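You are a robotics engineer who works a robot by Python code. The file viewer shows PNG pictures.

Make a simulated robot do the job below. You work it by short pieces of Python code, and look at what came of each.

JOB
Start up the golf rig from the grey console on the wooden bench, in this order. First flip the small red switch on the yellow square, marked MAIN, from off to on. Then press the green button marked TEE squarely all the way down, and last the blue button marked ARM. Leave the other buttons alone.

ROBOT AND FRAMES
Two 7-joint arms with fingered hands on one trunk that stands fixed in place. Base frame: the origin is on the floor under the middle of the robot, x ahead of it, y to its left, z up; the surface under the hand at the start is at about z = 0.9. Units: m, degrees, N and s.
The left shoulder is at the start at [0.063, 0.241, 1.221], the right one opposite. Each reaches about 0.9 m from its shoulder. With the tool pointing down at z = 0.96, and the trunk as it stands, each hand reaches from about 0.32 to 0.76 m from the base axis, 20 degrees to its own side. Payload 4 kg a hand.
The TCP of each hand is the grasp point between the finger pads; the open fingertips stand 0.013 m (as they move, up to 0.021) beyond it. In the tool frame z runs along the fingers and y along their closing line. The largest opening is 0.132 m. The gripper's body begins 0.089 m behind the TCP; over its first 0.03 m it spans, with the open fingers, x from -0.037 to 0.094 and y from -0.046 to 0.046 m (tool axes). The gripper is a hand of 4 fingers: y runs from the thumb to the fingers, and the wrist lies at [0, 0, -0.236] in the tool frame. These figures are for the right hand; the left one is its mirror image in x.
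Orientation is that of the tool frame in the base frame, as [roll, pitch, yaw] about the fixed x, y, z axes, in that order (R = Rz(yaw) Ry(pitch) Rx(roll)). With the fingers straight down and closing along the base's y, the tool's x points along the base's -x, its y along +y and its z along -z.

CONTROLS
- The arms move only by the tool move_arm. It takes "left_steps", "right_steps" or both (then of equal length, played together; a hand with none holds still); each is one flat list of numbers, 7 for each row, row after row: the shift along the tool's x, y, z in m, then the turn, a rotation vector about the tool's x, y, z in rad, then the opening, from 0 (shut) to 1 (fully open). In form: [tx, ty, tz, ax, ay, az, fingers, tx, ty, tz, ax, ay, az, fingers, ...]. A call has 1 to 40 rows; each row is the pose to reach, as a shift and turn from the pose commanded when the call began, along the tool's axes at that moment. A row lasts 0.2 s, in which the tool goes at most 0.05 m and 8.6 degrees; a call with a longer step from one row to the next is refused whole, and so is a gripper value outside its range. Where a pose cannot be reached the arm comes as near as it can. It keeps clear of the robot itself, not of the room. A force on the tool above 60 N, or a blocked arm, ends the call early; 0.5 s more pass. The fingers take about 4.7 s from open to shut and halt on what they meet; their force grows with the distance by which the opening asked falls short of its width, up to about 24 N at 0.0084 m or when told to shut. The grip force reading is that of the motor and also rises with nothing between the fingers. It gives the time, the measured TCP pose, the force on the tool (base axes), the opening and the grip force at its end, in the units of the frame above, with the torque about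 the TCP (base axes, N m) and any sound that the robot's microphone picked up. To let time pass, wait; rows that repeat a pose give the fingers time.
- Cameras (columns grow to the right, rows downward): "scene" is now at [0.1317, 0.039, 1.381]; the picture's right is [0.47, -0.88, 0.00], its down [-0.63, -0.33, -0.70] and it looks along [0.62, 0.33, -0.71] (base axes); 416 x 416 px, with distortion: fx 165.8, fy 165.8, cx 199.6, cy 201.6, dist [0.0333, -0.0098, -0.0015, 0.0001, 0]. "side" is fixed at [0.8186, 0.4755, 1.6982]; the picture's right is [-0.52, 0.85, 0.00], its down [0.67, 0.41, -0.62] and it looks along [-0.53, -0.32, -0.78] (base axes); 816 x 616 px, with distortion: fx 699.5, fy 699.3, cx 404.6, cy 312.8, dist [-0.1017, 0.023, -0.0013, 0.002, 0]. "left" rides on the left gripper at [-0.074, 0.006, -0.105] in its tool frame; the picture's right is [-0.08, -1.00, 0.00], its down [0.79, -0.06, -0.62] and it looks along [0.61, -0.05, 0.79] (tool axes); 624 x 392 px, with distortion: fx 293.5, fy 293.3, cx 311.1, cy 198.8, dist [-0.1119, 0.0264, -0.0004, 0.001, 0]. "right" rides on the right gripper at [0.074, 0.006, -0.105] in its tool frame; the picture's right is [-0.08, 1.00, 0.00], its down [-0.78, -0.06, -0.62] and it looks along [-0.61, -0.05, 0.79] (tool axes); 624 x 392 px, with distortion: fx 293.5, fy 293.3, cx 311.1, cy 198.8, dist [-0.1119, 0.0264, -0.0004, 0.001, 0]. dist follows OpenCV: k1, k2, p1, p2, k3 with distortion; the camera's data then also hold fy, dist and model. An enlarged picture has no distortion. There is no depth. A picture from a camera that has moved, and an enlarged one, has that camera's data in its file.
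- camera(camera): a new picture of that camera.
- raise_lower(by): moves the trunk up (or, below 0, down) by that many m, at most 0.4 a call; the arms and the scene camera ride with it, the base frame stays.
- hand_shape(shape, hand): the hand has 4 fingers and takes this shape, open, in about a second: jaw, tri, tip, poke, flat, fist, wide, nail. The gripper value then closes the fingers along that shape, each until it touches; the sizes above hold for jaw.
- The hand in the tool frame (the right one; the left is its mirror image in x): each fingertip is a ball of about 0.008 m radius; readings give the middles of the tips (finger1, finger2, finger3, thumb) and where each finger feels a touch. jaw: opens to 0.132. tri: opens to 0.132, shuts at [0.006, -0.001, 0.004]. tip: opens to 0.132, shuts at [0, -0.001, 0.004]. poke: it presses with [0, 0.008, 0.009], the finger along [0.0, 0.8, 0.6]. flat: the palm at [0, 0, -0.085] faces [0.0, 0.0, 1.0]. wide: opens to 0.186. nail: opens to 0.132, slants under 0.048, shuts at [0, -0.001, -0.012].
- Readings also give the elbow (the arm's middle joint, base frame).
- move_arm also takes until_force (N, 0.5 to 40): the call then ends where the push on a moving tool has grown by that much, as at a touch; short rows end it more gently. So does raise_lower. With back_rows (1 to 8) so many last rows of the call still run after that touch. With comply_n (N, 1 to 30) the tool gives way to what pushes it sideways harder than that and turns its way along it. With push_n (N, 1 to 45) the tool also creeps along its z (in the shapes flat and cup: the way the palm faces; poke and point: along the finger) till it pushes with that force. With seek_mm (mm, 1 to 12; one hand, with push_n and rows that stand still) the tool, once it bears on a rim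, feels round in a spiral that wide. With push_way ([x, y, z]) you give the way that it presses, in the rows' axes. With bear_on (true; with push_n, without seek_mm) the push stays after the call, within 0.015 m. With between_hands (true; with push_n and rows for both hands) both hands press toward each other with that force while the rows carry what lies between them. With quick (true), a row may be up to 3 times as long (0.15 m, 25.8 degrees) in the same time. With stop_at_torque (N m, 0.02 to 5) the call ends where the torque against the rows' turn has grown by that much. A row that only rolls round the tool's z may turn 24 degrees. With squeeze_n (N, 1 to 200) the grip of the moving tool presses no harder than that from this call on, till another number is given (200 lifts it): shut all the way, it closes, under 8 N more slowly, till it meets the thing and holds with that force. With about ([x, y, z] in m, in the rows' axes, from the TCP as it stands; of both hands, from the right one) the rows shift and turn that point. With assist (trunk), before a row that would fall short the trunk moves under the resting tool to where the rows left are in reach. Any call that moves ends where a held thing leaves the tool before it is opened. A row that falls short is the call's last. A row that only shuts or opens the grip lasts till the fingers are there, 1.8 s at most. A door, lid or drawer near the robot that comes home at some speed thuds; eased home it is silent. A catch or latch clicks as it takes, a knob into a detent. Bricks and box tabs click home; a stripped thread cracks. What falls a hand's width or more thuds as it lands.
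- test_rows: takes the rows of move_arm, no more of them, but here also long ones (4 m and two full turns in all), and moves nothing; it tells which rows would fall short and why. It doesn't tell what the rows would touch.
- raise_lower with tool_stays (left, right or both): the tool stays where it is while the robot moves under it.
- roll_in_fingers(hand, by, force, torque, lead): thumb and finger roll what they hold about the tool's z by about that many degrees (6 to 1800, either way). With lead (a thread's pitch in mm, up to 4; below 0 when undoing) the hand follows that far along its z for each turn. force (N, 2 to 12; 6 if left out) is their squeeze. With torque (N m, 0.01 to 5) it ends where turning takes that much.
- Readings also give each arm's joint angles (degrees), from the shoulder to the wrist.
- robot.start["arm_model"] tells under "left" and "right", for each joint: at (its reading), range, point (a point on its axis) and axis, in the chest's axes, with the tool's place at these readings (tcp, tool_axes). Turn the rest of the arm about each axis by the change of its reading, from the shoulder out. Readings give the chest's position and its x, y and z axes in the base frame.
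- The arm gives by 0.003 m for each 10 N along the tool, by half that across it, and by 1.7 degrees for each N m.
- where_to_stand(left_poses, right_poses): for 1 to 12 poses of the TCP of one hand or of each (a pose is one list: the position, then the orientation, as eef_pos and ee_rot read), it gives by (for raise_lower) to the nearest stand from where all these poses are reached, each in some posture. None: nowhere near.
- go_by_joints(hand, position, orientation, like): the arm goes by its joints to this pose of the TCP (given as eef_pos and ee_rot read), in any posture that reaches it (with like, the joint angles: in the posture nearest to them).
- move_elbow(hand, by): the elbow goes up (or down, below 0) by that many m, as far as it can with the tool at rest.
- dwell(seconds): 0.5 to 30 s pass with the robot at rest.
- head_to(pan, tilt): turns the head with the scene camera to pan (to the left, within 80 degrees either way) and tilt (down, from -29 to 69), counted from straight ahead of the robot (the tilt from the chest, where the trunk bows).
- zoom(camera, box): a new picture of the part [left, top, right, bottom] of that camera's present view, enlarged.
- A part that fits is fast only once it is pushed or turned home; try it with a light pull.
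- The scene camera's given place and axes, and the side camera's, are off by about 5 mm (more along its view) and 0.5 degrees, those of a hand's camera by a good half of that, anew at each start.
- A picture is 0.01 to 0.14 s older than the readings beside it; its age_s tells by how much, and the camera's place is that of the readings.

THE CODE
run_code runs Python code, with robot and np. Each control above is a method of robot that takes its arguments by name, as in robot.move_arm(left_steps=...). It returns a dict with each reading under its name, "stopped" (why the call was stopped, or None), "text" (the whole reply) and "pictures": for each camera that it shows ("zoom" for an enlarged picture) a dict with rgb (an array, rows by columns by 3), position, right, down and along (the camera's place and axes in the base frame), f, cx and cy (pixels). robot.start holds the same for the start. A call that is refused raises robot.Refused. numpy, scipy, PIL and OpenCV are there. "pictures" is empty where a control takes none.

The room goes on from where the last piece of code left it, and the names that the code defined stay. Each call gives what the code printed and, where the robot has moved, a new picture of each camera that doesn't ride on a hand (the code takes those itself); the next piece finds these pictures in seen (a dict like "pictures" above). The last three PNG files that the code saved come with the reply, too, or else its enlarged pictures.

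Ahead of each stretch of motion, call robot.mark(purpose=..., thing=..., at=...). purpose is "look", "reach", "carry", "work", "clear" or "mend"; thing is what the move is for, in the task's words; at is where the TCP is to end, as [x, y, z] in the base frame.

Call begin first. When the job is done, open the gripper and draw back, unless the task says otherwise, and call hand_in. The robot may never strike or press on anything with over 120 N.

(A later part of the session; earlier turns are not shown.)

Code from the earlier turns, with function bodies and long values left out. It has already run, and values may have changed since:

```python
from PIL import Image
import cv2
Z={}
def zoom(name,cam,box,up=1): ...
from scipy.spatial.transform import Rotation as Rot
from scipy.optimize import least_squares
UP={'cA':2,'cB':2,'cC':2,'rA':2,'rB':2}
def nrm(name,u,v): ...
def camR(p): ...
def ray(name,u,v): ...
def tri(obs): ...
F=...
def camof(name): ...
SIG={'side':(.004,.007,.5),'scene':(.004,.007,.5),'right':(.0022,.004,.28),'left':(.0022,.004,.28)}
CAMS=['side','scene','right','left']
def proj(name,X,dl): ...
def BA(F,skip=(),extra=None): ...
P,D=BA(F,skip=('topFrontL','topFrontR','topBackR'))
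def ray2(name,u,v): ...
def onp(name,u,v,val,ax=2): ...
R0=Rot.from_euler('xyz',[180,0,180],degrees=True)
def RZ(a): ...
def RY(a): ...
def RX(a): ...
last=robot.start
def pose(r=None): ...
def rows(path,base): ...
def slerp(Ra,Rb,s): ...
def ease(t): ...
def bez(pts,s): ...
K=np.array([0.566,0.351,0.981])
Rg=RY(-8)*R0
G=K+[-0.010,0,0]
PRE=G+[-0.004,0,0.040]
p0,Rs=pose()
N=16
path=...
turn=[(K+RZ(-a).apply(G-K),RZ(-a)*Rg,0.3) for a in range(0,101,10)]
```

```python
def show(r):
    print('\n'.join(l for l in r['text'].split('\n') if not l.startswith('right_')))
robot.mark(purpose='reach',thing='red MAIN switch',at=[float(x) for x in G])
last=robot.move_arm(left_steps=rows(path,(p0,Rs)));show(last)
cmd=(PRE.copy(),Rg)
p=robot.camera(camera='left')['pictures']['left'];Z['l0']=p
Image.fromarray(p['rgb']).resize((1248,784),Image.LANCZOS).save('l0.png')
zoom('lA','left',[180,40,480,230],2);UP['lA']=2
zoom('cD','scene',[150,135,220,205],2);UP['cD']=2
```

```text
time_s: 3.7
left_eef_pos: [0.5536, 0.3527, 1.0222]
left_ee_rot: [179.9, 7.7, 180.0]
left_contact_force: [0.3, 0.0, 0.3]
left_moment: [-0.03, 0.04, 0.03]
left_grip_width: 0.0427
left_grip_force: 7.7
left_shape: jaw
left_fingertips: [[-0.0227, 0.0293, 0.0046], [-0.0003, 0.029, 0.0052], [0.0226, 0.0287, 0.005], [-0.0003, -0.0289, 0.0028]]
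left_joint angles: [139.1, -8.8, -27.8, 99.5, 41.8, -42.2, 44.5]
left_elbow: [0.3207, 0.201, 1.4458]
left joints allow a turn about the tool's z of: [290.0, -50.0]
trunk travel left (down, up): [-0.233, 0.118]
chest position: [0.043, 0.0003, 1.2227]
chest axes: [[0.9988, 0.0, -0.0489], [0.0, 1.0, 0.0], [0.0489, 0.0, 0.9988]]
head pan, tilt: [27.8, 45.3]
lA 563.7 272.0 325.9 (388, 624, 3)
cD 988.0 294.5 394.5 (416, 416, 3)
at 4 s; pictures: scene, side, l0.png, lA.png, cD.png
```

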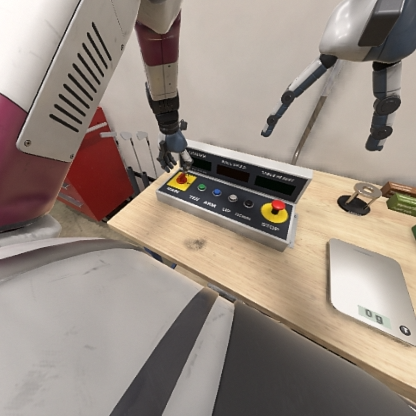

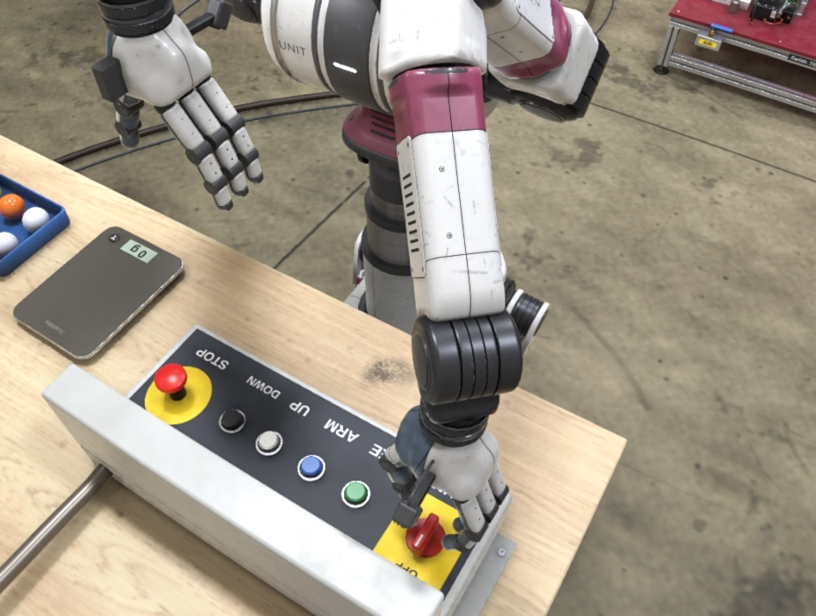

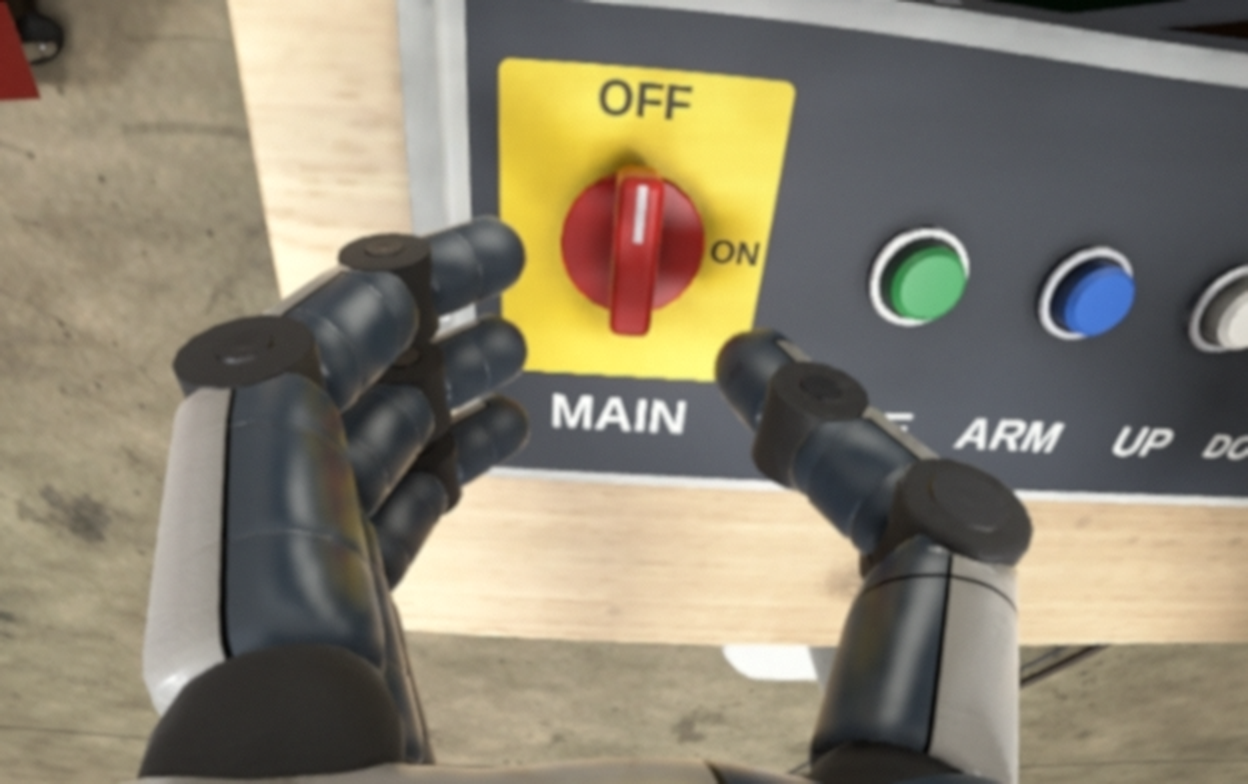

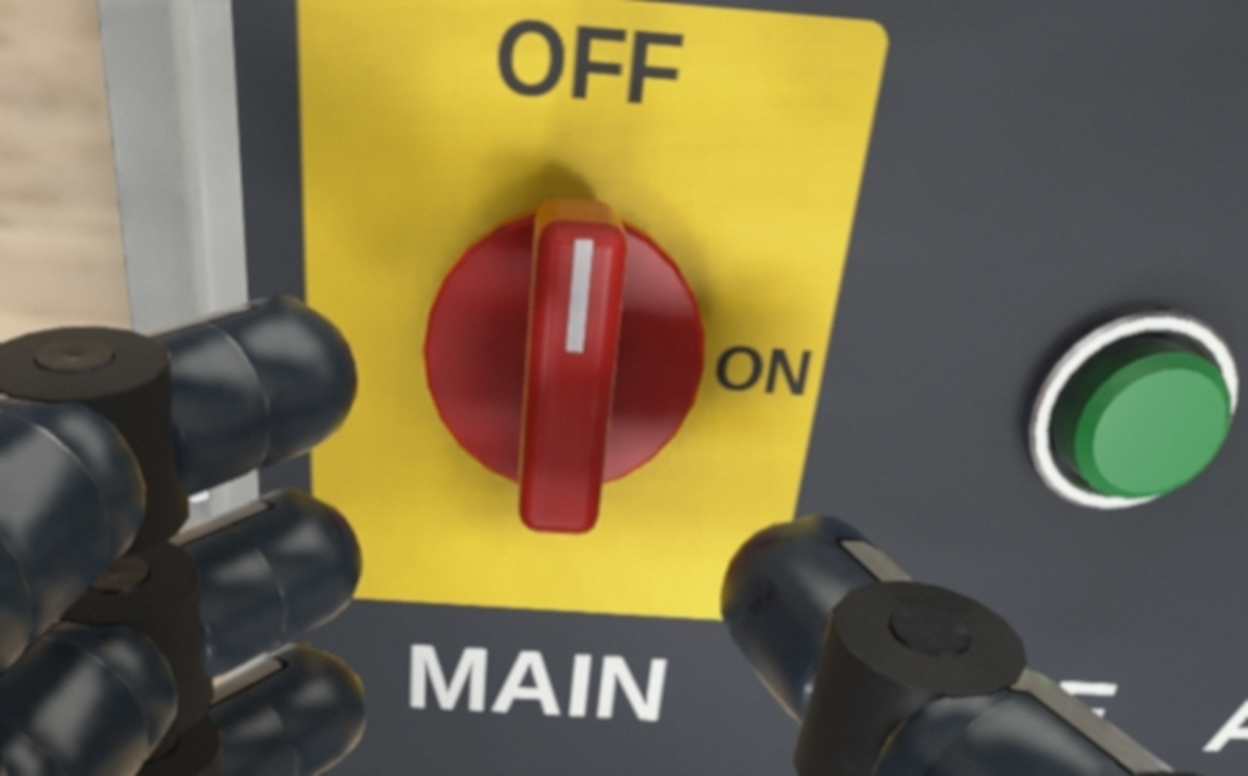

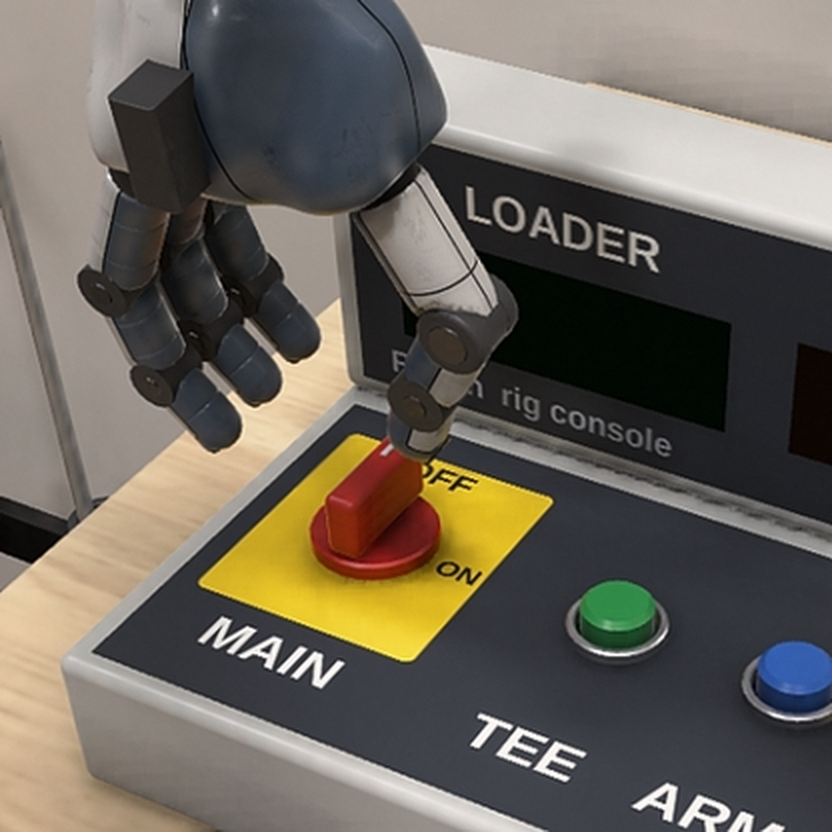

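```python
zoom('lB','left',[400,60,624,210],2);UP['lB']=2
zoom('sC','side',[340,420,540,570])
F['markFar'].append(('lA',584,240));F['markNear'].append(('lA',574.5,352))
F['green'].append(('lA',1160,432));F['greenRing'].append(('lA',1134,410))
F['M'].append(('lA',409,708));F['N'].append(('lA',667,659))
F['disc']=[('s0',389,289),('cA',317,292),('lA',565,350)]
F['yelFR']=[('cA',498,263),('lA',893,20)]
F['f1']=[('lA',277,373),('cD',296,336)]
F['f2']=[('lA',290,558),('cD',255,379)]
F['f3']=[('lA',301,707),('cD',214,424)]
F['th']=[('lA',793,587),('cD',416,430)]
pm,Rm=pose();tips=pm+Rm.apply(np.array(last['left_fingertips']));print(tips)
for t in tips: print(proj('lA',t,np.zeros(6)),proj('cD',t,D['scene']),proj('sC',t,D['side']))
ex=lambda D_,P_: np.concatenate([(P_[k]-t)/0.001 for k,t in zip(['f1','f2','f3','th'],tips)])
P,D=BA(F,skip=('topFrontL','topFrontR','topBackR'),extra=ex)
```

```text
lB 675.7 -196.1 359.1 (388, 624, 3)
sC 2772.0 265.7 -426.5 (612, 816, 3)
[[0.5767 0.382  1.0207]
 [0.5546 0.3817 1.0171]
 [0.5319 0.3814 1.0143]
 [0.5543 0.3238 1.0194]]
[282.802  365.2677] [298.3232 340.9532] [441.2842 488.8775]
[298.9719 546.0444] [261.4903 385.1976] [481.8856 419.8434]
[311.1352 698.2099] [221.8901 430.1286] [522.1074 350.5993]
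[797.1217 589.6037] [416.7312 429.8117] [286.4598 303.0454]
side [ 1.6284 -2.5901  4.009 ] [0.0808 0.0112 0.0611]
scene [-0.7393  0.6496  7.0793] [-0.4713 -0.0362 -0.0967]
right [-1.1585  0.6595  2.5156] [ 0.0548  0.0682 -0.0067]
left [ 0.533  -0.4908 -1.1357] [0.0265 0.1024 0.301 ]
panelNL [0.475  0.3987 0.9581] [0.7 0.7 0.8] [0.1, 1.0, 0.5]
panelNR [ 0.4751 -0.0582  0.957 ] [1.5 1.9 2. ] [0.7, 0.5, 0.9]
panelFL [0.6296 0.3997 0.9568] [1.4 1.6 1.7] [0.7, 0.5]
panelFR [ 0.6302 -0.0583  0.9554] [2.9 2.1 3.3] [0.2, 0.3]
yelNL [0.5176 0.3892 0.9581] [0.6 0.7 0.8] [1.0, 0.9, 1.2]
yelNR [0.5179 0.3073 0.9578] [0.7 0.7 0.8] [0.5, 1.4, 1.1]
green [0.5615 0.2568 0.9703] [0.7 0.7 0.8] [0.5, 0.8, 0.6]
blue [0.562  0.1954 0.9692] [0.9 0.9 1. ] [1.4, 2.4, 2.5]
white [0.562  0.1338 0.9675] [1.  1.1 1.2] [0.6, 0.6, 0.3]
black [0.5622 0.077  0.9674] [1.2 1.3 1.4] [0.4, 0.6, 0.6]
blueRing [0.5616 0.1952 0.9609] [0.9 0.9 1. ] [0.6, 1.9, 2.0]
greenRing [0.5618 0.2567 0.9609] [0.7 0.7 0.9] [1.1, 0.8, 0.9]
markFar [0.5865 0.3495 0.9883] [0.6 0.5 0.7] [0.9, 1.3, 1.1, 0.9]
markNear [0.5727 0.3492 0.9884] [0.6 0.5 0.7] [1.8, 2.2, 1.2, 2.4]
dispTL [0.6365 0.3986 1.0645] [1.7 1.7 1.4] [0.1, 0.1]
dispTR [ 0.6377 -0.0587  1.0624] [3.1 2.  2.8] [0.1, 0.2]
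screwR [ 0.518  -0.0837  0.9056] [2.  2.1 3. ] [0.8, 1.2]
M [0.4953 0.3726 0.9581] [0.6 0.6 0.8] [0.9, 1.2, 0.2, 1.6]
N [0.5087 0.3258 0.958 ] [0.6 0.6 0.7] [1.0, 0.2, 0.4, 1.1]
disc [0.5655 0.3493 0.9631] [0.6 0.6 0.8] [2.8, 0.7, 1.9]
yelFR [0.6133 0.3073 0.9577] [0.7 0.7 1. ] [1.4, 0.5]
f1 [0.5769 0.3819 1.0209] [0.5 0.5 0.6] [0.1, 0.4]
f2 [0.5542 0.3821 1.0178] [0.5 0.5 0.6] [0.3, 1.3]
f3 [0.5316 0.3821 1.0148] [0.5 0.5 0.6] [0.4, 1.6]
th [0.5546 0.3231 1.0183] [0.5 0.5 0.6] [0.4, 0.8]
at 4 s; pictures: lB.png, sC.png
```

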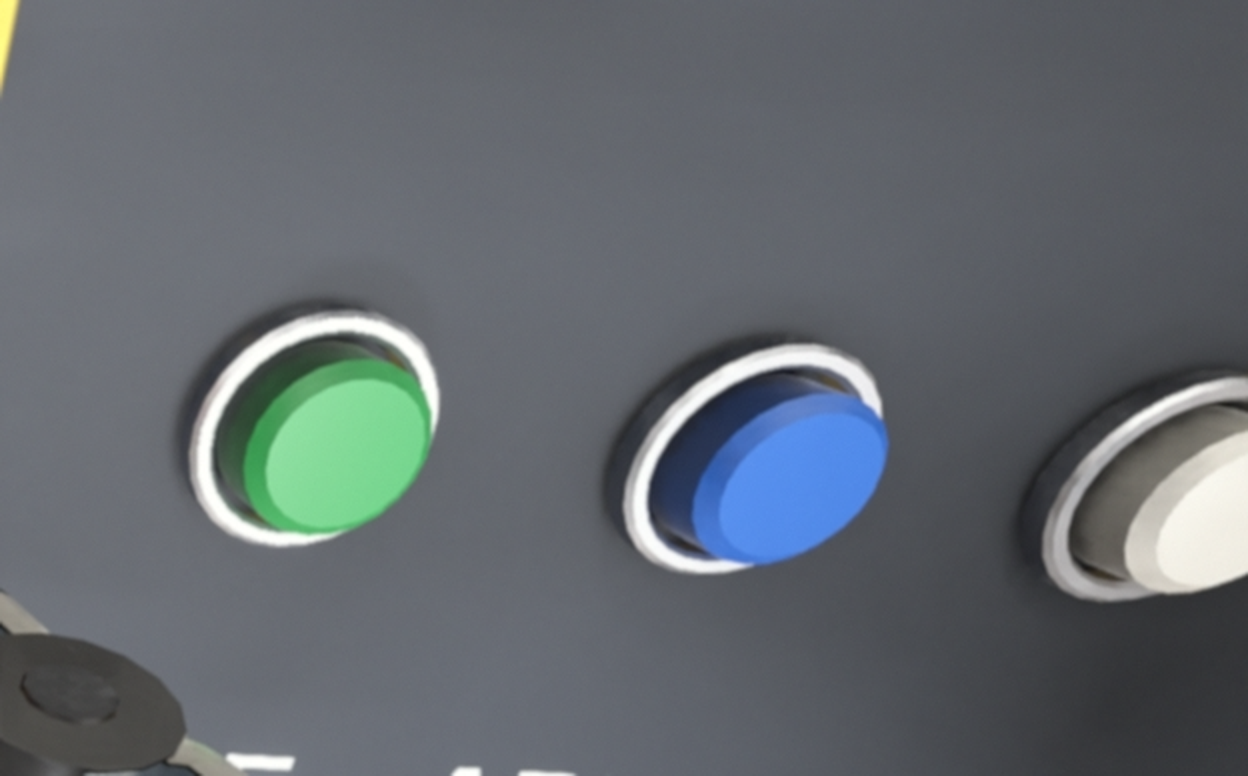

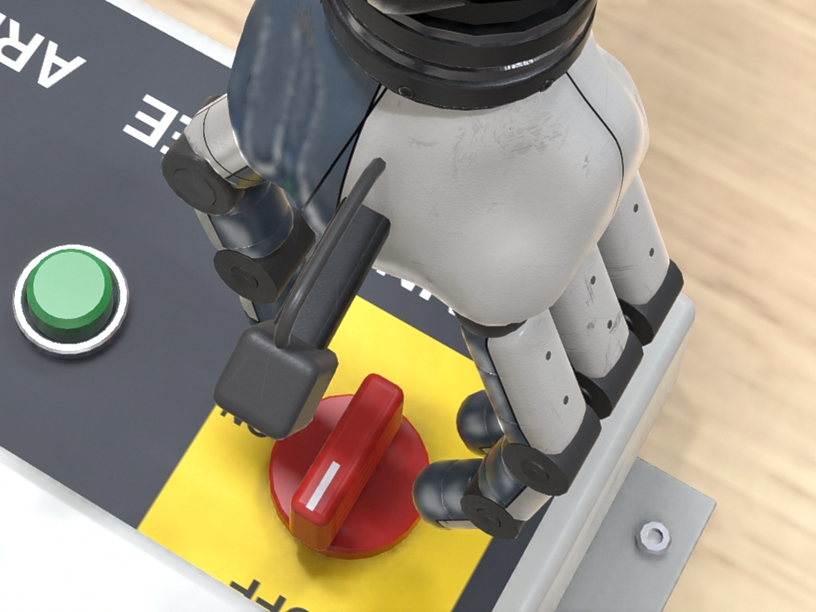

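```python
F['blue'].append(('lB',802,486));F['green'].append(('lB',346,453));F['blueRing'].append(('lB',754,459))
import io,contextlib
with contextlib.redirect_stdout(io.StringIO()): P,D=BA(F,skip=('topFrontL','topFrontR','topBackR'),extra=ex)
for k in ['green','greenRing','blue','blueRing','disc','markFar']: print(k,P[k])
def tri2(obs):
    A=np.zeros((3,3));b=np.zeros(3);rs=[ray2(*o) for o in obs]
    for o,d in rs:
        M=np.eye(3)-np.outer(d,d);A+=M;b+=M@o
    X=np.linalg.solve(A,b)
    return X
def ontool(name,u,v,x,po=None):
    pm,Rm=po or pose();o,d=ray2(name,u,v);o=Rm.inv().apply(o-pm);d=Rm.inv().apply(d);return o+d*(x-o[0])/d[0]
print('DIP f1',Rm.inv().apply(tri2([('lA',75,355),('sC',487,517)])-pm))
print('PIP f1',ontool('sC',533,468,-0.032),'PIP f3',ontool('cD',100,292,0.032),'DIP f3',ontool('cD',148,386,0.032))
print('thumb MP',ontool('cD',449,345,0.011))
print('bar',[onp('lA',u,v,.987) for u,v in [(537,222),(627,225),(597,534),(519,530)]])
print('green',[onp('lB',u,v,.970) for u,v in [(266,475),(428,430),(375,380),(320,527)]])
```

```text
green [0.5616 0.2569 0.9702]
greenRing [0.5618 0.2568 0.9608]
blue [0.5614 0.1951 0.9699]
blueRing [0.5618 0.1951 0.9611]
disc [0.5655 0.3494 0.9631]
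markFar [0.5865 0.3495 0.9883]
DIP f1 [-0.031   0.043  -0.0122]
PIP f1 [-0.032   0.0508 -0.0463] PIP f3 [ 0.032   0.051  -0.0465] DIP f3 [ 0.032   0.0435 -0.0136]
thumb MP [ 0.011  -0.0547 -0.0462]
bar [array([0.588 , 0.3555, 0.987 ]), array([0.5885, 0.3441, 0.987 ]), array([0.5459, 0.3438, 0.987 ]), array([0.5458, 0.3551, 0.987 ])]
green [array([0.558 , 0.2663, 0.97  ]), array([0.5653, 0.2474, 0.97  ]), array([0.5712, 0.2566, 0.97  ]), array([0.5514, 0.2568, 0.97  ])]
at 4 s; pictures: none, as the robot has not moved
```

```python
K=np.array([0.5655,0.3494,0.982]);G=K+[-0.010,0.0003,0]
pm,Rm=pose()
n=5
path=[(bez([pm,G+[0,0,0.02],G],ease((i+1)/n)),slerp(Rm,Rg,(i+1)/n),0.30+(0.18-0.30)*(i+1)/n) for i in range(n)]
path+=[(G,Rg,0.0)]
last=robot.move_arm(left_steps=rows(path,(pm,Rm)),squeeze_n=18);show(last)
p=robot.camera(camera='left')['pictures']['left']
Image.fromarray(p['rgb']).resize((1248,784),Image.LANCZOS).save('l1.png')
zoom('cE','scene',[150,135,220,205],2);UP['cE']=2
```

```text
time_s: 7.0
left_eef_pos: [0.5557, 0.3499, 0.9821]
left_ee_rot: [-179.9, 8.4, -179.8]
left_contact_force: [0.3, 3.7, -0.3]
left_moment: [0.03, 0.01, 0.17]
left_grip_width: 0.0096
left_grip_force: 18.1
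left_shape: jaw
left_fingertips: [[-0.0224, 0.0111, 0.005], [-0.0001, 0.0109, 0.0048], [0.0229, -0.0013, 0.0009], [0.0002, -0.0136, 0.0017]]
left_touch: [[-0.0224, 0.0054, 0.0052], [0.0, 0.0058, 0.0047], -, [0.0007, -0.0058, 0.002]]
left_joint angles: [135.5, -6.7, -25.1, 100.0, 44.0, -36.3, 42.8]
left_elbow: [0.3338, 0.2148, 1.4341]
left joints allow a turn about the tool's z of: [300.0, -70.0]
trunk travel left (down, up): [-0.233, 0.118]
chest position: [0.043, 0.0006, 1.2227]
chest axes: [[0.9988, 0.0, -0.049], [0.0, 1.0, -0.0003], [0.049, 0.0003, 0.9988]]
head pan, tilt: [27.8, 45.3]
cE 988.0 294.5 394.5 (416, 416, 3)
at 7 s; pictures: scene, side, l1.png, cE.png
```

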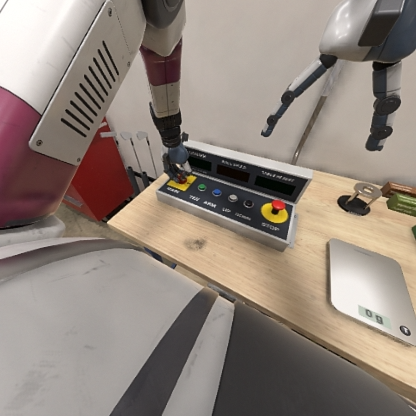

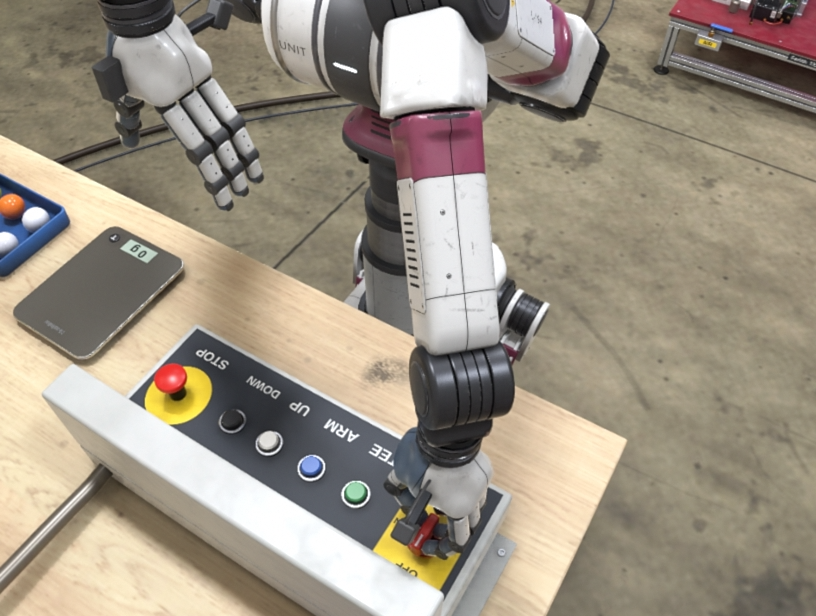

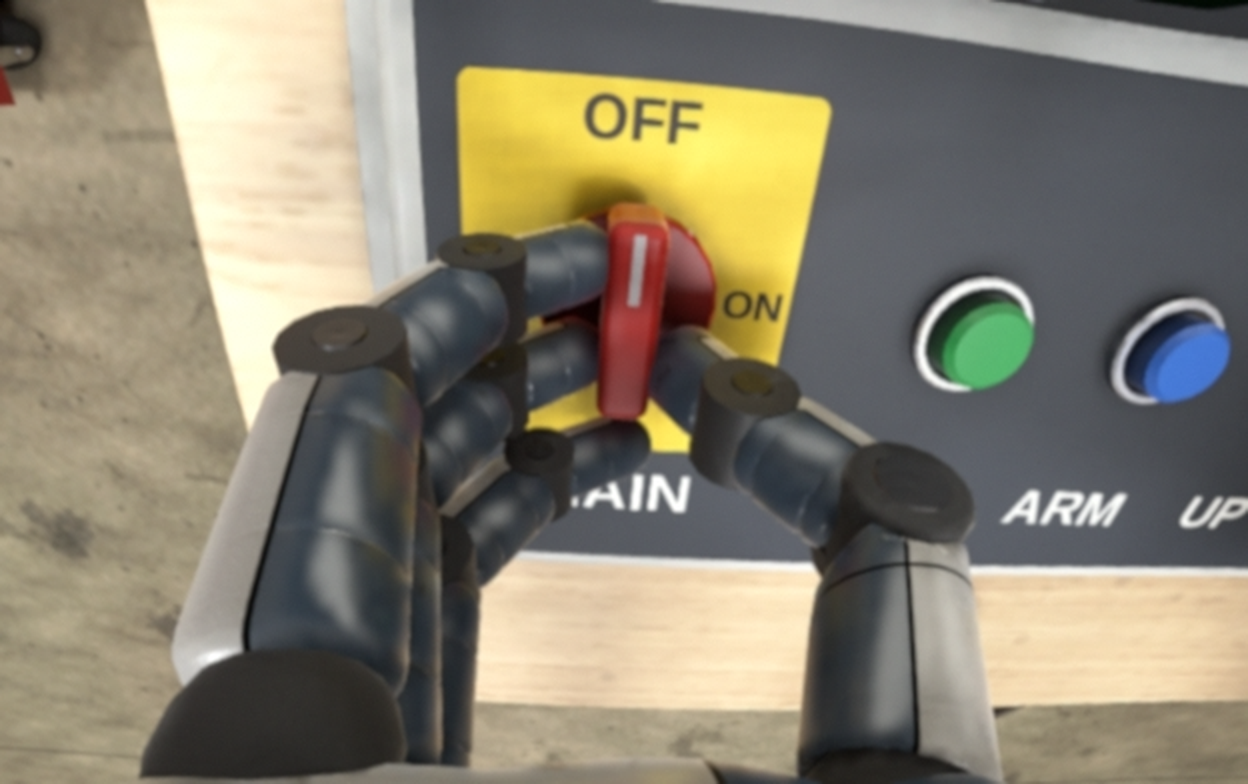

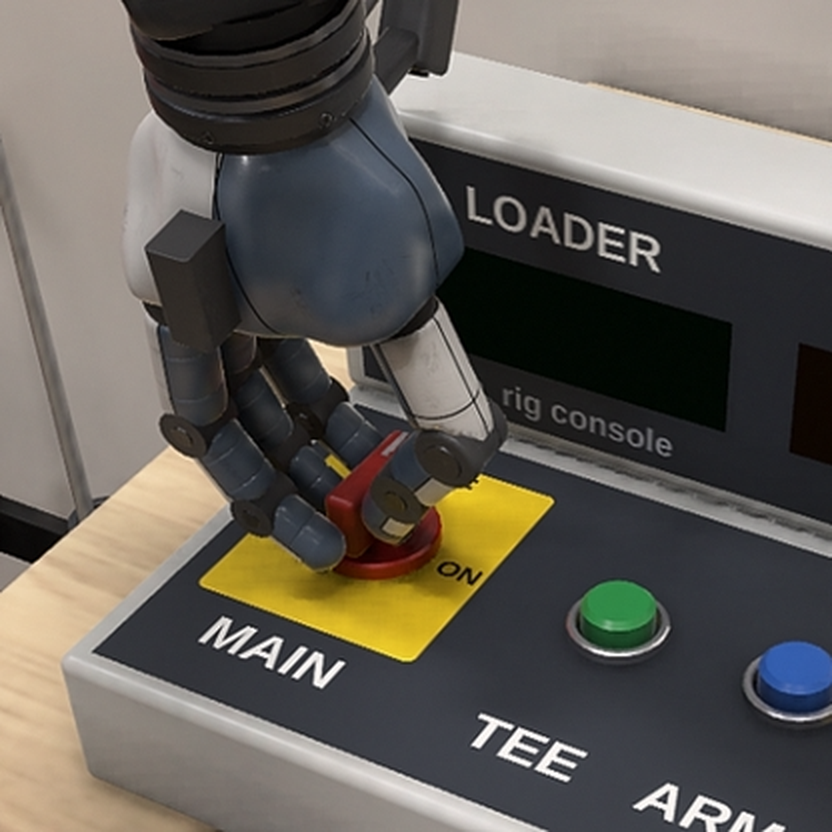

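```python
angs=[3,9,16,23,30,37,44,51,58,65,72,79,85,89,91]
path=[(K+RZ(-a).apply(G-K),RZ(-a)*Rg,0.0) for a in angs]
robot.mark(purpose='work',thing='red MAIN switch',at=[float(x) for x in path[-1][0]])
last=robot.move_arm(left_steps=rows(path,(G,Rg)),stop_at_torque=0.8);show(last)
cmd=path[-1][:2]
p=robot.camera(camera='left')['pictures']['left']
Image.fromarray(p['rgb']).resize((1248,784),Image.LANCZOS).save('l2.png')
zoom('cF','scene',[145,115,325,275],2);UP['cF']=2
```

```text
time_s: 10.3
left_eef_pos: [0.5654, 0.3595, 0.9803]
left_ee_rot: [179.6, 7.8, 89.4]
left_contact_force: [-0.7, 0.4, 1.2]
left_moment: [0.01, -0.01, 0.21]
left_grip_width: 0.0092
left_grip_force: 17.6
left_shape: jaw
left_fingertips: [[-0.0224, 0.0111, 0.005], [-0.0001, 0.0109, 0.0048], [0.0229, -0.0013, 0.0009], [-0.0004, -0.0139, 0.0023]]
left_touch: [[-0.0231, 0.0052, 0.0053], [-0.0005, 0.0052, 0.0045], -, [0.0001, -0.0069, 0.0021]]
left_joint angles: [134.4, 12.8, -10.8, 86.0, 10.1, -46.8, -24.4]
left_elbow: [0.3286, 0.3229, 1.4206]
left joints allow a turn about the tool's z of: [190.0, -230.0]
trunk travel left (down, up): [-0.233, 0.118]
chest position: [0.0426, 0.0002, 1.2231]
chest axes: [[0.9988, 0.0, -0.0483], [0.0, 1.0, 0.0001], [0.0483, -0.0001, 0.9988]]
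head pan, tilt: [27.8, 45.3]
cF 387.8 127.2 222.5 (416, 416, 3)
at 10 s; pictures: scene, side, l2.png, cF.png
```

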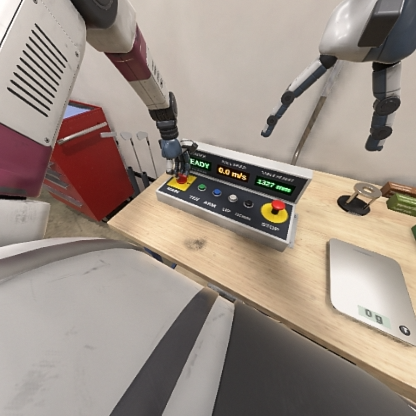

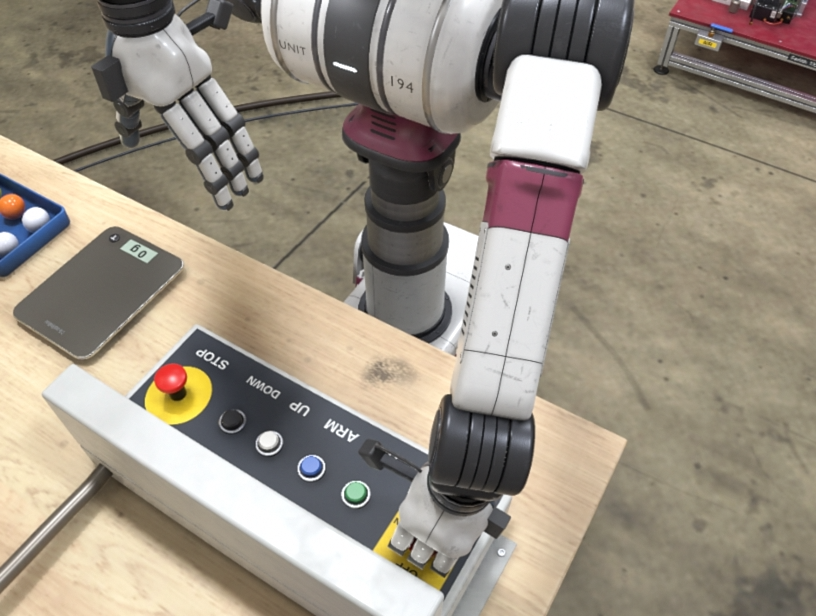

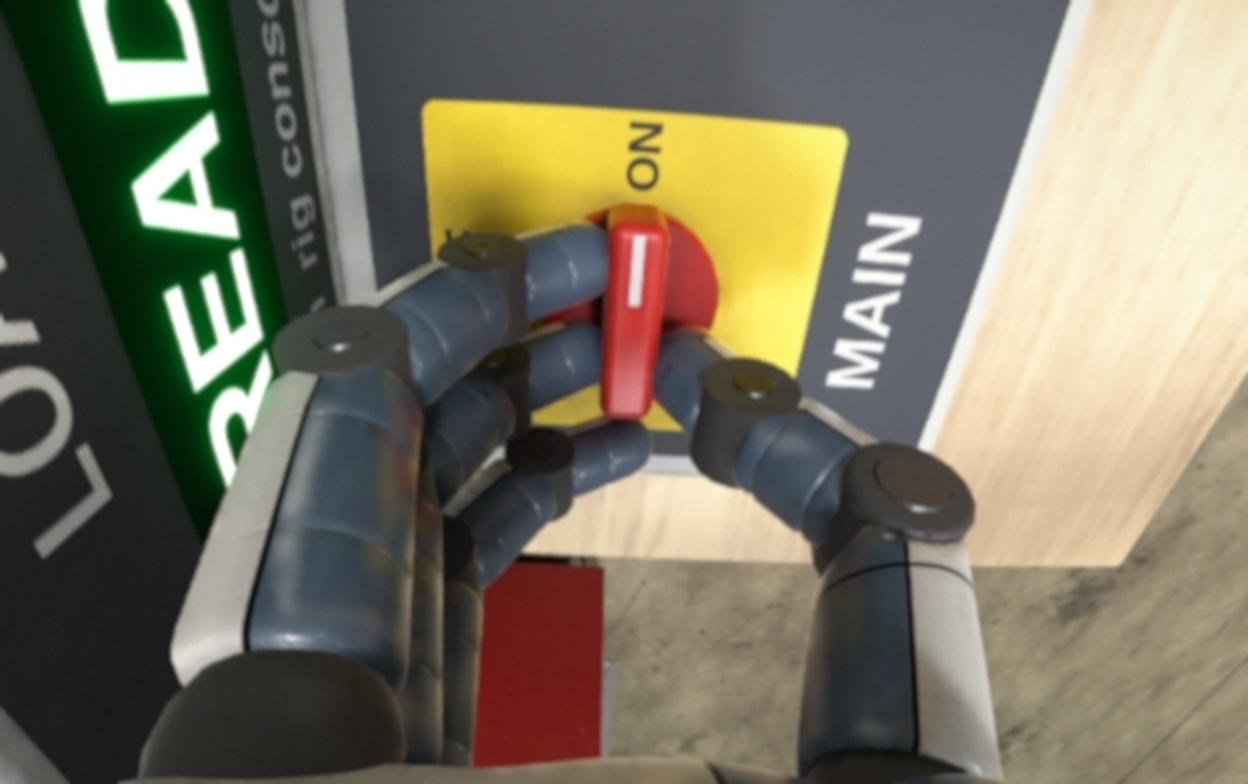

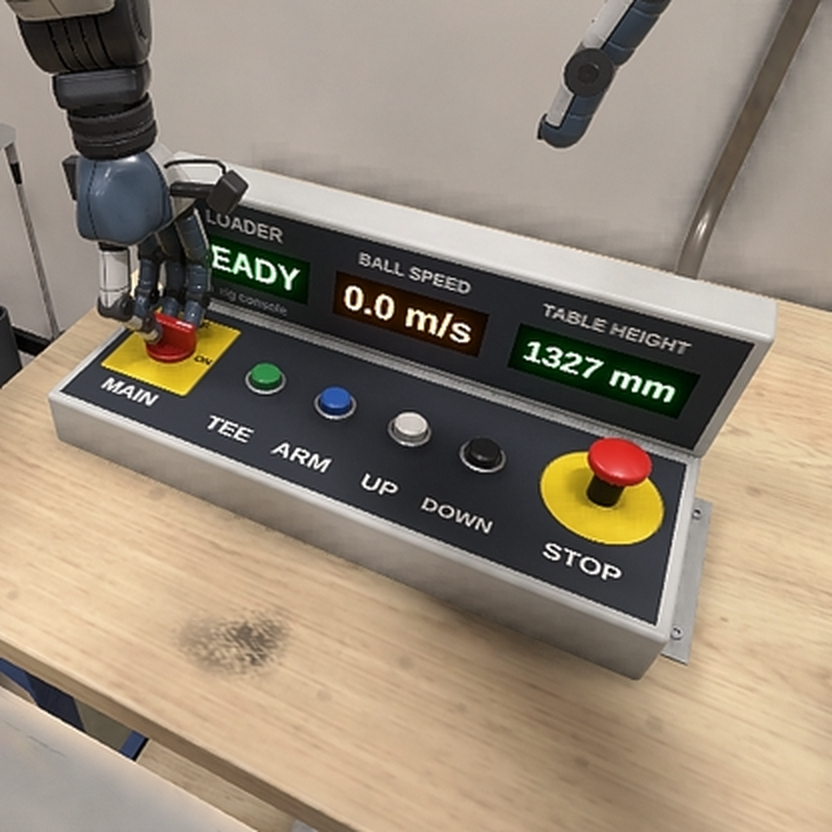

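```python
pc,Rc=cmd
Rd=RZ(-90)*R0
H=np.array([0.540,0.262,1.028])
robot.mark(purpose='clear',thing='red MAIN switch',at=[float(x) for x in H])
n=8
path=[(pc,Rc,0.2)]+[(bez([pc,pc+[0,0.002,0.045],pc+[-0.015,-0.02,0.062],H],ease((i+1)/n)),slerp(Rc,Rd,ease((i+1)/n)),0.2) for i in range(n)]
for q in path: print(q[0])
last=robot.move_arm(left_steps=rows(path,cmd));show(last)
cmd=(H,Rd)
robot.mark(purpose='reach',thing='green TEE button',at=[0.554,0.257,0.983])
last=robot.hand_shape(shape='poke',hand='left');show(last)
p=robot.camera(camera='left')['pictures']['left']
Image.fromarray(p['rgb']).resize((1248,784),Image.LANCZOS).save('l3.png')
zoom('cG','scene',[160,120,250,210],2);UP['cG']=2
zoom('sD','side',[260,370,500,570])
```

```text
[0.566  0.3594 0.982 ]
[0.5659 0.3595 0.9876]
[0.5649 0.3585 1.001 ]
[0.5621 0.3531 1.0161]
[0.5571 0.3405 1.0279]
[0.551  0.3198 1.0334]
[0.5454 0.2943 1.0331]
[0.5414 0.2717 1.0299]
[0.54  0.262 1.028]
time_s: 13.3
left_eef_pos: [0.5398, 0.2618, 1.0278]
left_ee_rot: [179.7, 0.1, 90.0]
left_contact_force: [-0.1, -0.1, -0.6]
left_moment: [-0.01, -0.03, -0.02]
left_grip_width: 0.0275
left_grip_force: 0.0
left_shape: jaw
left_fingertips: [[-0.0227, 0.0206, 0.0046], [0.0002, 0.0211, 0.0043], [0.0231, 0.0207, 0.0046], [-0.0003, -0.0235, 0.0031]]
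left_joint angles: [144.0, -4.4, -7.7, 98.1, 12.0, -44.2, -12.0]
left_elbow: [0.3002, 0.2177, 1.4687]
left joints allow a turn about the tool's z of: [210.0, -60.0]
trunk travel left (down, up): [-0.233, 0.118]
chest position: [0.0429, 0.0, 1.2231]
chest axes: [[0.9988, 0.0, -0.0485], [0.0, 1.0, 0.0002], [0.0485, -0.0002, 0.9988]]
head pan, tilt: [27.8, 45.3]
time_s: 14.9
left_eef_pos: [0.54, 0.2629, 1.0279]
left_ee_rot: [179.7, 0.2, 89.9]
left_contact_force: [-0.2, 0.3, 0.3]
left_moment: [0.05, 0.02, 0.01]
left_grip_width: 0.0
left_grip_force: 0.0
left_shape: poke
left_fingertips: [[-0.0228, 0.009, -0.0313], [0.0, 0.013, -0.0281], [0.0231, 0.0094, -0.0304], [-0.0003, 0.0012, 0.0023]]
left_joint angles: [144.0, -4.3, -7.7, 98.0, 12.0, -44.2, -12.1]
left_elbow: [0.3012, 0.2206, 1.4681]
trunk travel left (down, up): [-0.233, 0.118]
chest position: [0.0428, 0.0003, 1.2231]
chest axes: [[0.9988, 0.0, -0.0484], [0.0, 1.0, 0.0], [0.0484, 0.0, 0.9988]]
head pan, tilt: [27.8, 45.3]
cG 768.3 182.9 375.7 (416, 416, 3)
sD 2084.8 484.0 -170.9 (612, 816, 3)
at 15 s; pictures: scene, side, l3.png, cG.png, sD.png
```

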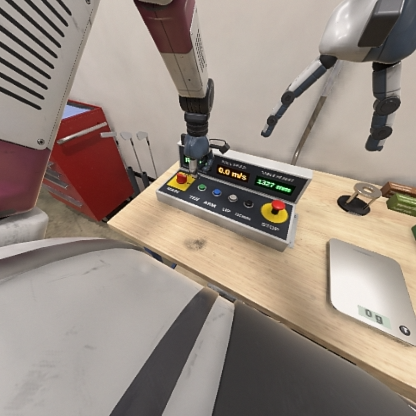

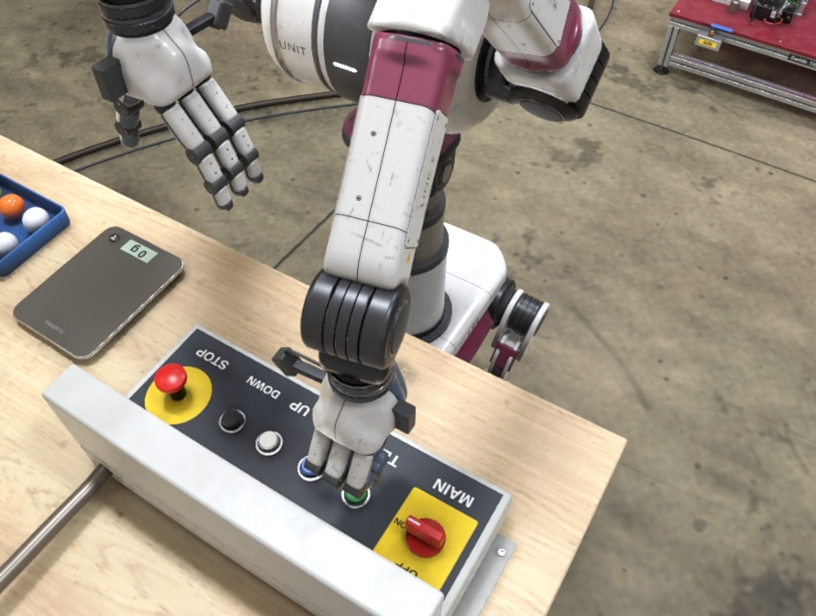

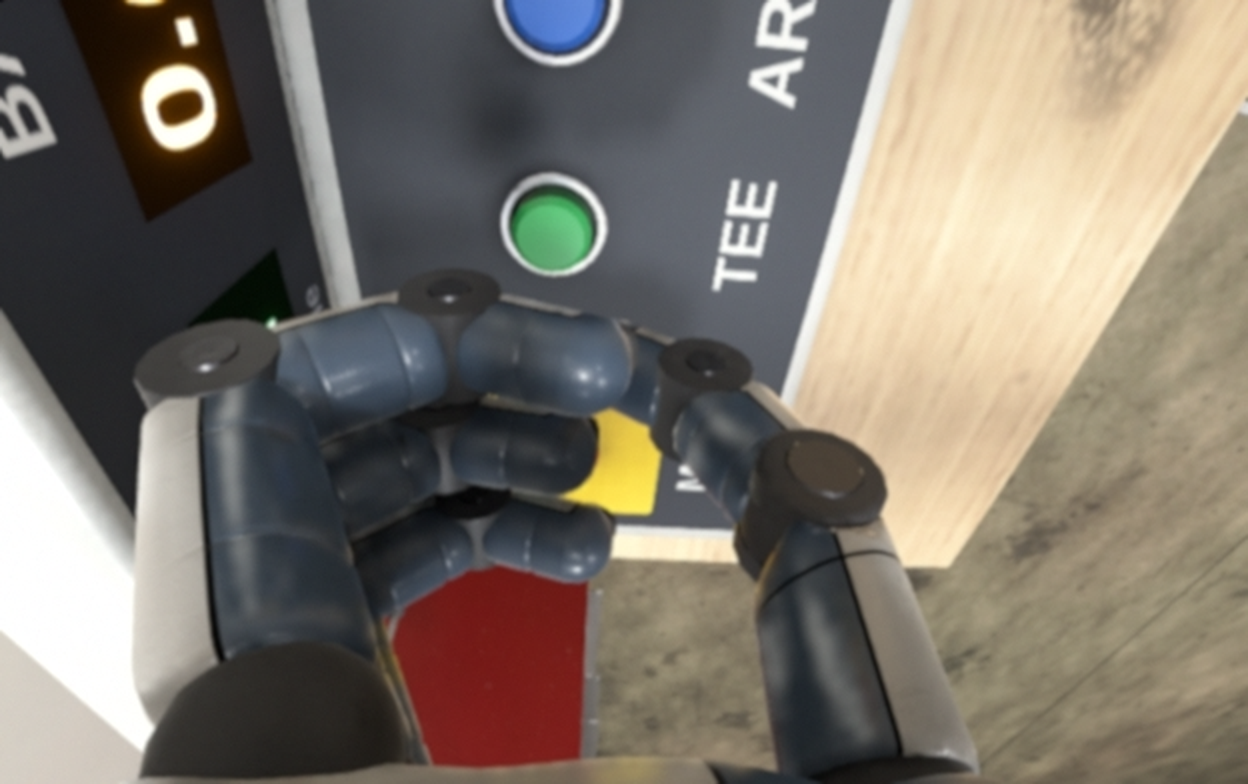

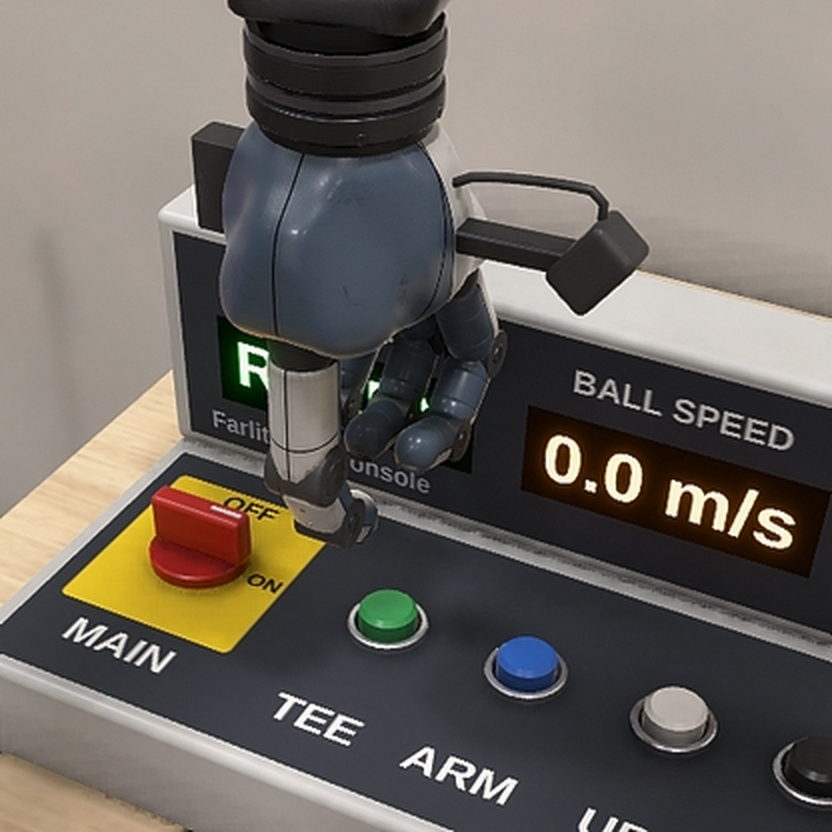

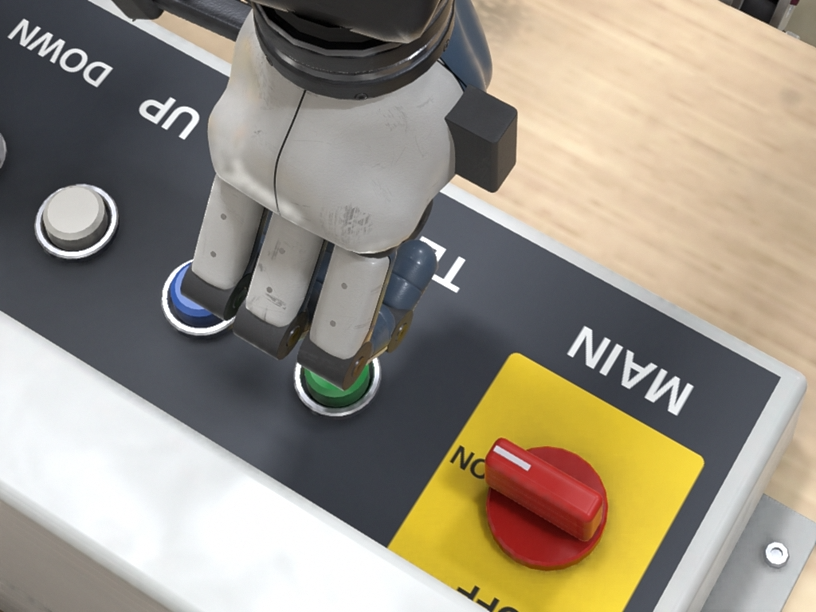

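```python
def reg(name,p,up=2):
    Kc=np.array([[p['f'],0,p['cx']],[0,p['fy'],p['cy']],[0,0,1]]);K2=Kc.copy();K2[1,1]=p['f']
    q=dict(p);q['rgb']=cv2.undistort(p['rgb'],Kc,np.array(p['dist']),None,K2);Z[name]=q;UP[name]=up
    def und(u,v):
        w=cv2.undistortPoints(np.array([[[(u+.5)/up-.5,(v+.5)/up-.5]]]),Kc,np.array(p['dist']),P=K2)[0,0]
        return (name,(w[0]+.5)*up-.5,(w[1]+.5)*up-.5)
    return und
u3=reg('l3',p)
print('green',onp(*u3(552,235),0.970),'ring',onp(*u3(554,224),0.961))
print('wall',tri2([u3(251,160),('cC',586,501)]),tri2([u3(148,221),('cC',594,406)]))
print('PIP',ontool(*u3(207,353),-0.032),ontool(*u3(136,375),-0.032),'thumb IP',ontool(*u3(705,362),-0.010))
```

```text
green [0.5596 0.2555 0.97  ] ring [0.5598 0.2557 0.961 ]
wall [0.6323 0.2309 0.9909] [0.6295 0.2297 1.0339]
PIP [-0.032   0.0556 -0.0447] [-0.032   0.062  -0.0501] thumb IP [-0.01   -0.0174 -0.0079]
at 15 s; pictures: none, as the robot has not moved
```

```python
Rp=RY(-5)*Rd
ball=np.array([-0.0002,0.0012,0.0023]);rb=0.009
def tcp_for(B,h): return np.array([B[0],B[1],B[2]+rb+h])-Rp.apply(ball)
BG=np.array([0.5603,0.2560,0.970])
A=tcp_for(BG,0.006)
pc,Rc=cmd;n=5
path=[(bez([pc,A+[0,0,0.025],A],ease((i+1)/n)),slerp(Rc,Rp,min(1,(i+1)/3)),1.0) for i in range(n)]
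robot.mark(purpose='reach',thing='green TEE button',at=[float(x) for x in A])
last=robot.move_arm(left_steps=rows(path,cmd));show(last);cmd=(A,Rp)
f0=np.array(last['left_contact_force'])
def thumb(r):
    p_,R_=pose(r);return p_+R_.apply(np.array(r['left_fingertips'][3]))
print('thumb',thumb(last))
if np.linalg.norm(f0)<2 and np.linalg.norm((thumb(last)-BG)[:2])<0.003:
    path=[(tcp_for(BG,h),Rp,1.0) for h in [0.003,0.0005,-0.0015,-0.0035,-0.005,-0.0065,-0.008,-0.0095,-0.011,-0.0125,-0.014]]
    robot.mark(purpose='work',thing='green TEE button',at=[float(x) for x in tcp_for(BG,-0.006)])
    last=robot.move_arm(left_steps=rows(path,cmd),until_force=12);show(last);print('thumb',thumb(last))
p=robot.camera(camera='left')['pictures']['left']
Image.fromarray(p['rgb']).resize((1248,784),Image.LANCZOS).save('l4.png')
zoom('cI','scene',[170,145,240,215],2);UP['cI']=2
```

```text
time_s: 16.3
left_eef_pos: [0.5595, 0.2558, 0.9869]
left_ee_rot: [174.8, 0.3, 89.9]
left_contact_force: [0.2, 0.2, -0.2]
left_moment: [0.02, 0.0, 0.03]
left_grip_width: 0.0
left_grip_force: 0.0
left_shape: poke
left_fingertips: [[-0.0224, 0.011, -0.0322], [0.0001, 0.0125, -0.0331], [0.0229, 0.0111, -0.0333], [-0.0004, 0.0002, 0.0036]]
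left_joint angles: [139.8, -3.8, -6.1, 99.1, 13.2, -33.7, -12.4]
left_elbow: [0.3204, 0.2243, 1.4508]
left joints allow a turn about the tool's z of: [220.0, -70.0]
trunk travel left (down, up): [-0.233, 0.118]
chest position: [0.0427, 0.0002, 1.2231]
chest axes: [[0.9988, 0.0, -0.0483], [0.0, 1.0, 0.0001], [0.0483, -0.0001, 0.9988]]
head pan, tilt: [27.8, 45.3]
thumb [0.56   0.2554 0.9833]
time_s: 18.7
left_eef_pos: [0.5583, 0.2565, 0.9786]
left_ee_rot: [174.6, 0.2, 89.8]
left_contact_force: [1.1, -0.1, 6.2]
left_moment: [0.01, 0.0, 0.0]
left_grip_width: 0.0
left_grip_force: 0.0
left_shape: poke
left_fingertips: [[-0.0224, 0.011, -0.0322], [0.0004, 0.0115, -0.0331], [0.0229, 0.0111, -0.0333], [0.0003, 0.001, 0.003]]
left_touch: [-, -, -, [0.0021, 0.0038, 0.0149]]
left_joint angles: [138.7, -3.5, -5.9, 99.2, 13.2, -32.2, -12.5]
left_elbow: [0.3228, 0.2218, 1.4438]
left joints allow a turn about the tool's z of: [220.0, -70.0]
trunk travel left (down, up): [-0.234, 0.118]
chest position: [0.042, -0.0001, 1.2215]
chest axes: [[0.9989, 0.0, -0.0479], [0.0, 1.0, 0.0002], [0.0479, -0.0002, 0.9989]]
head pan, tilt: [27.8, 45.3]
heard: click
stopped in row 10 (left hand): the force on the tool changed by as much as was asked; the commanded pose now lies on the row's line, as far along as the tool got
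thumb [0.5596 0.2568 0.9757]
cI 986.8 175.8 335.7 (416, 416, 3)
at 19 s; pictures: scene, side, l4.png, cI.png
```

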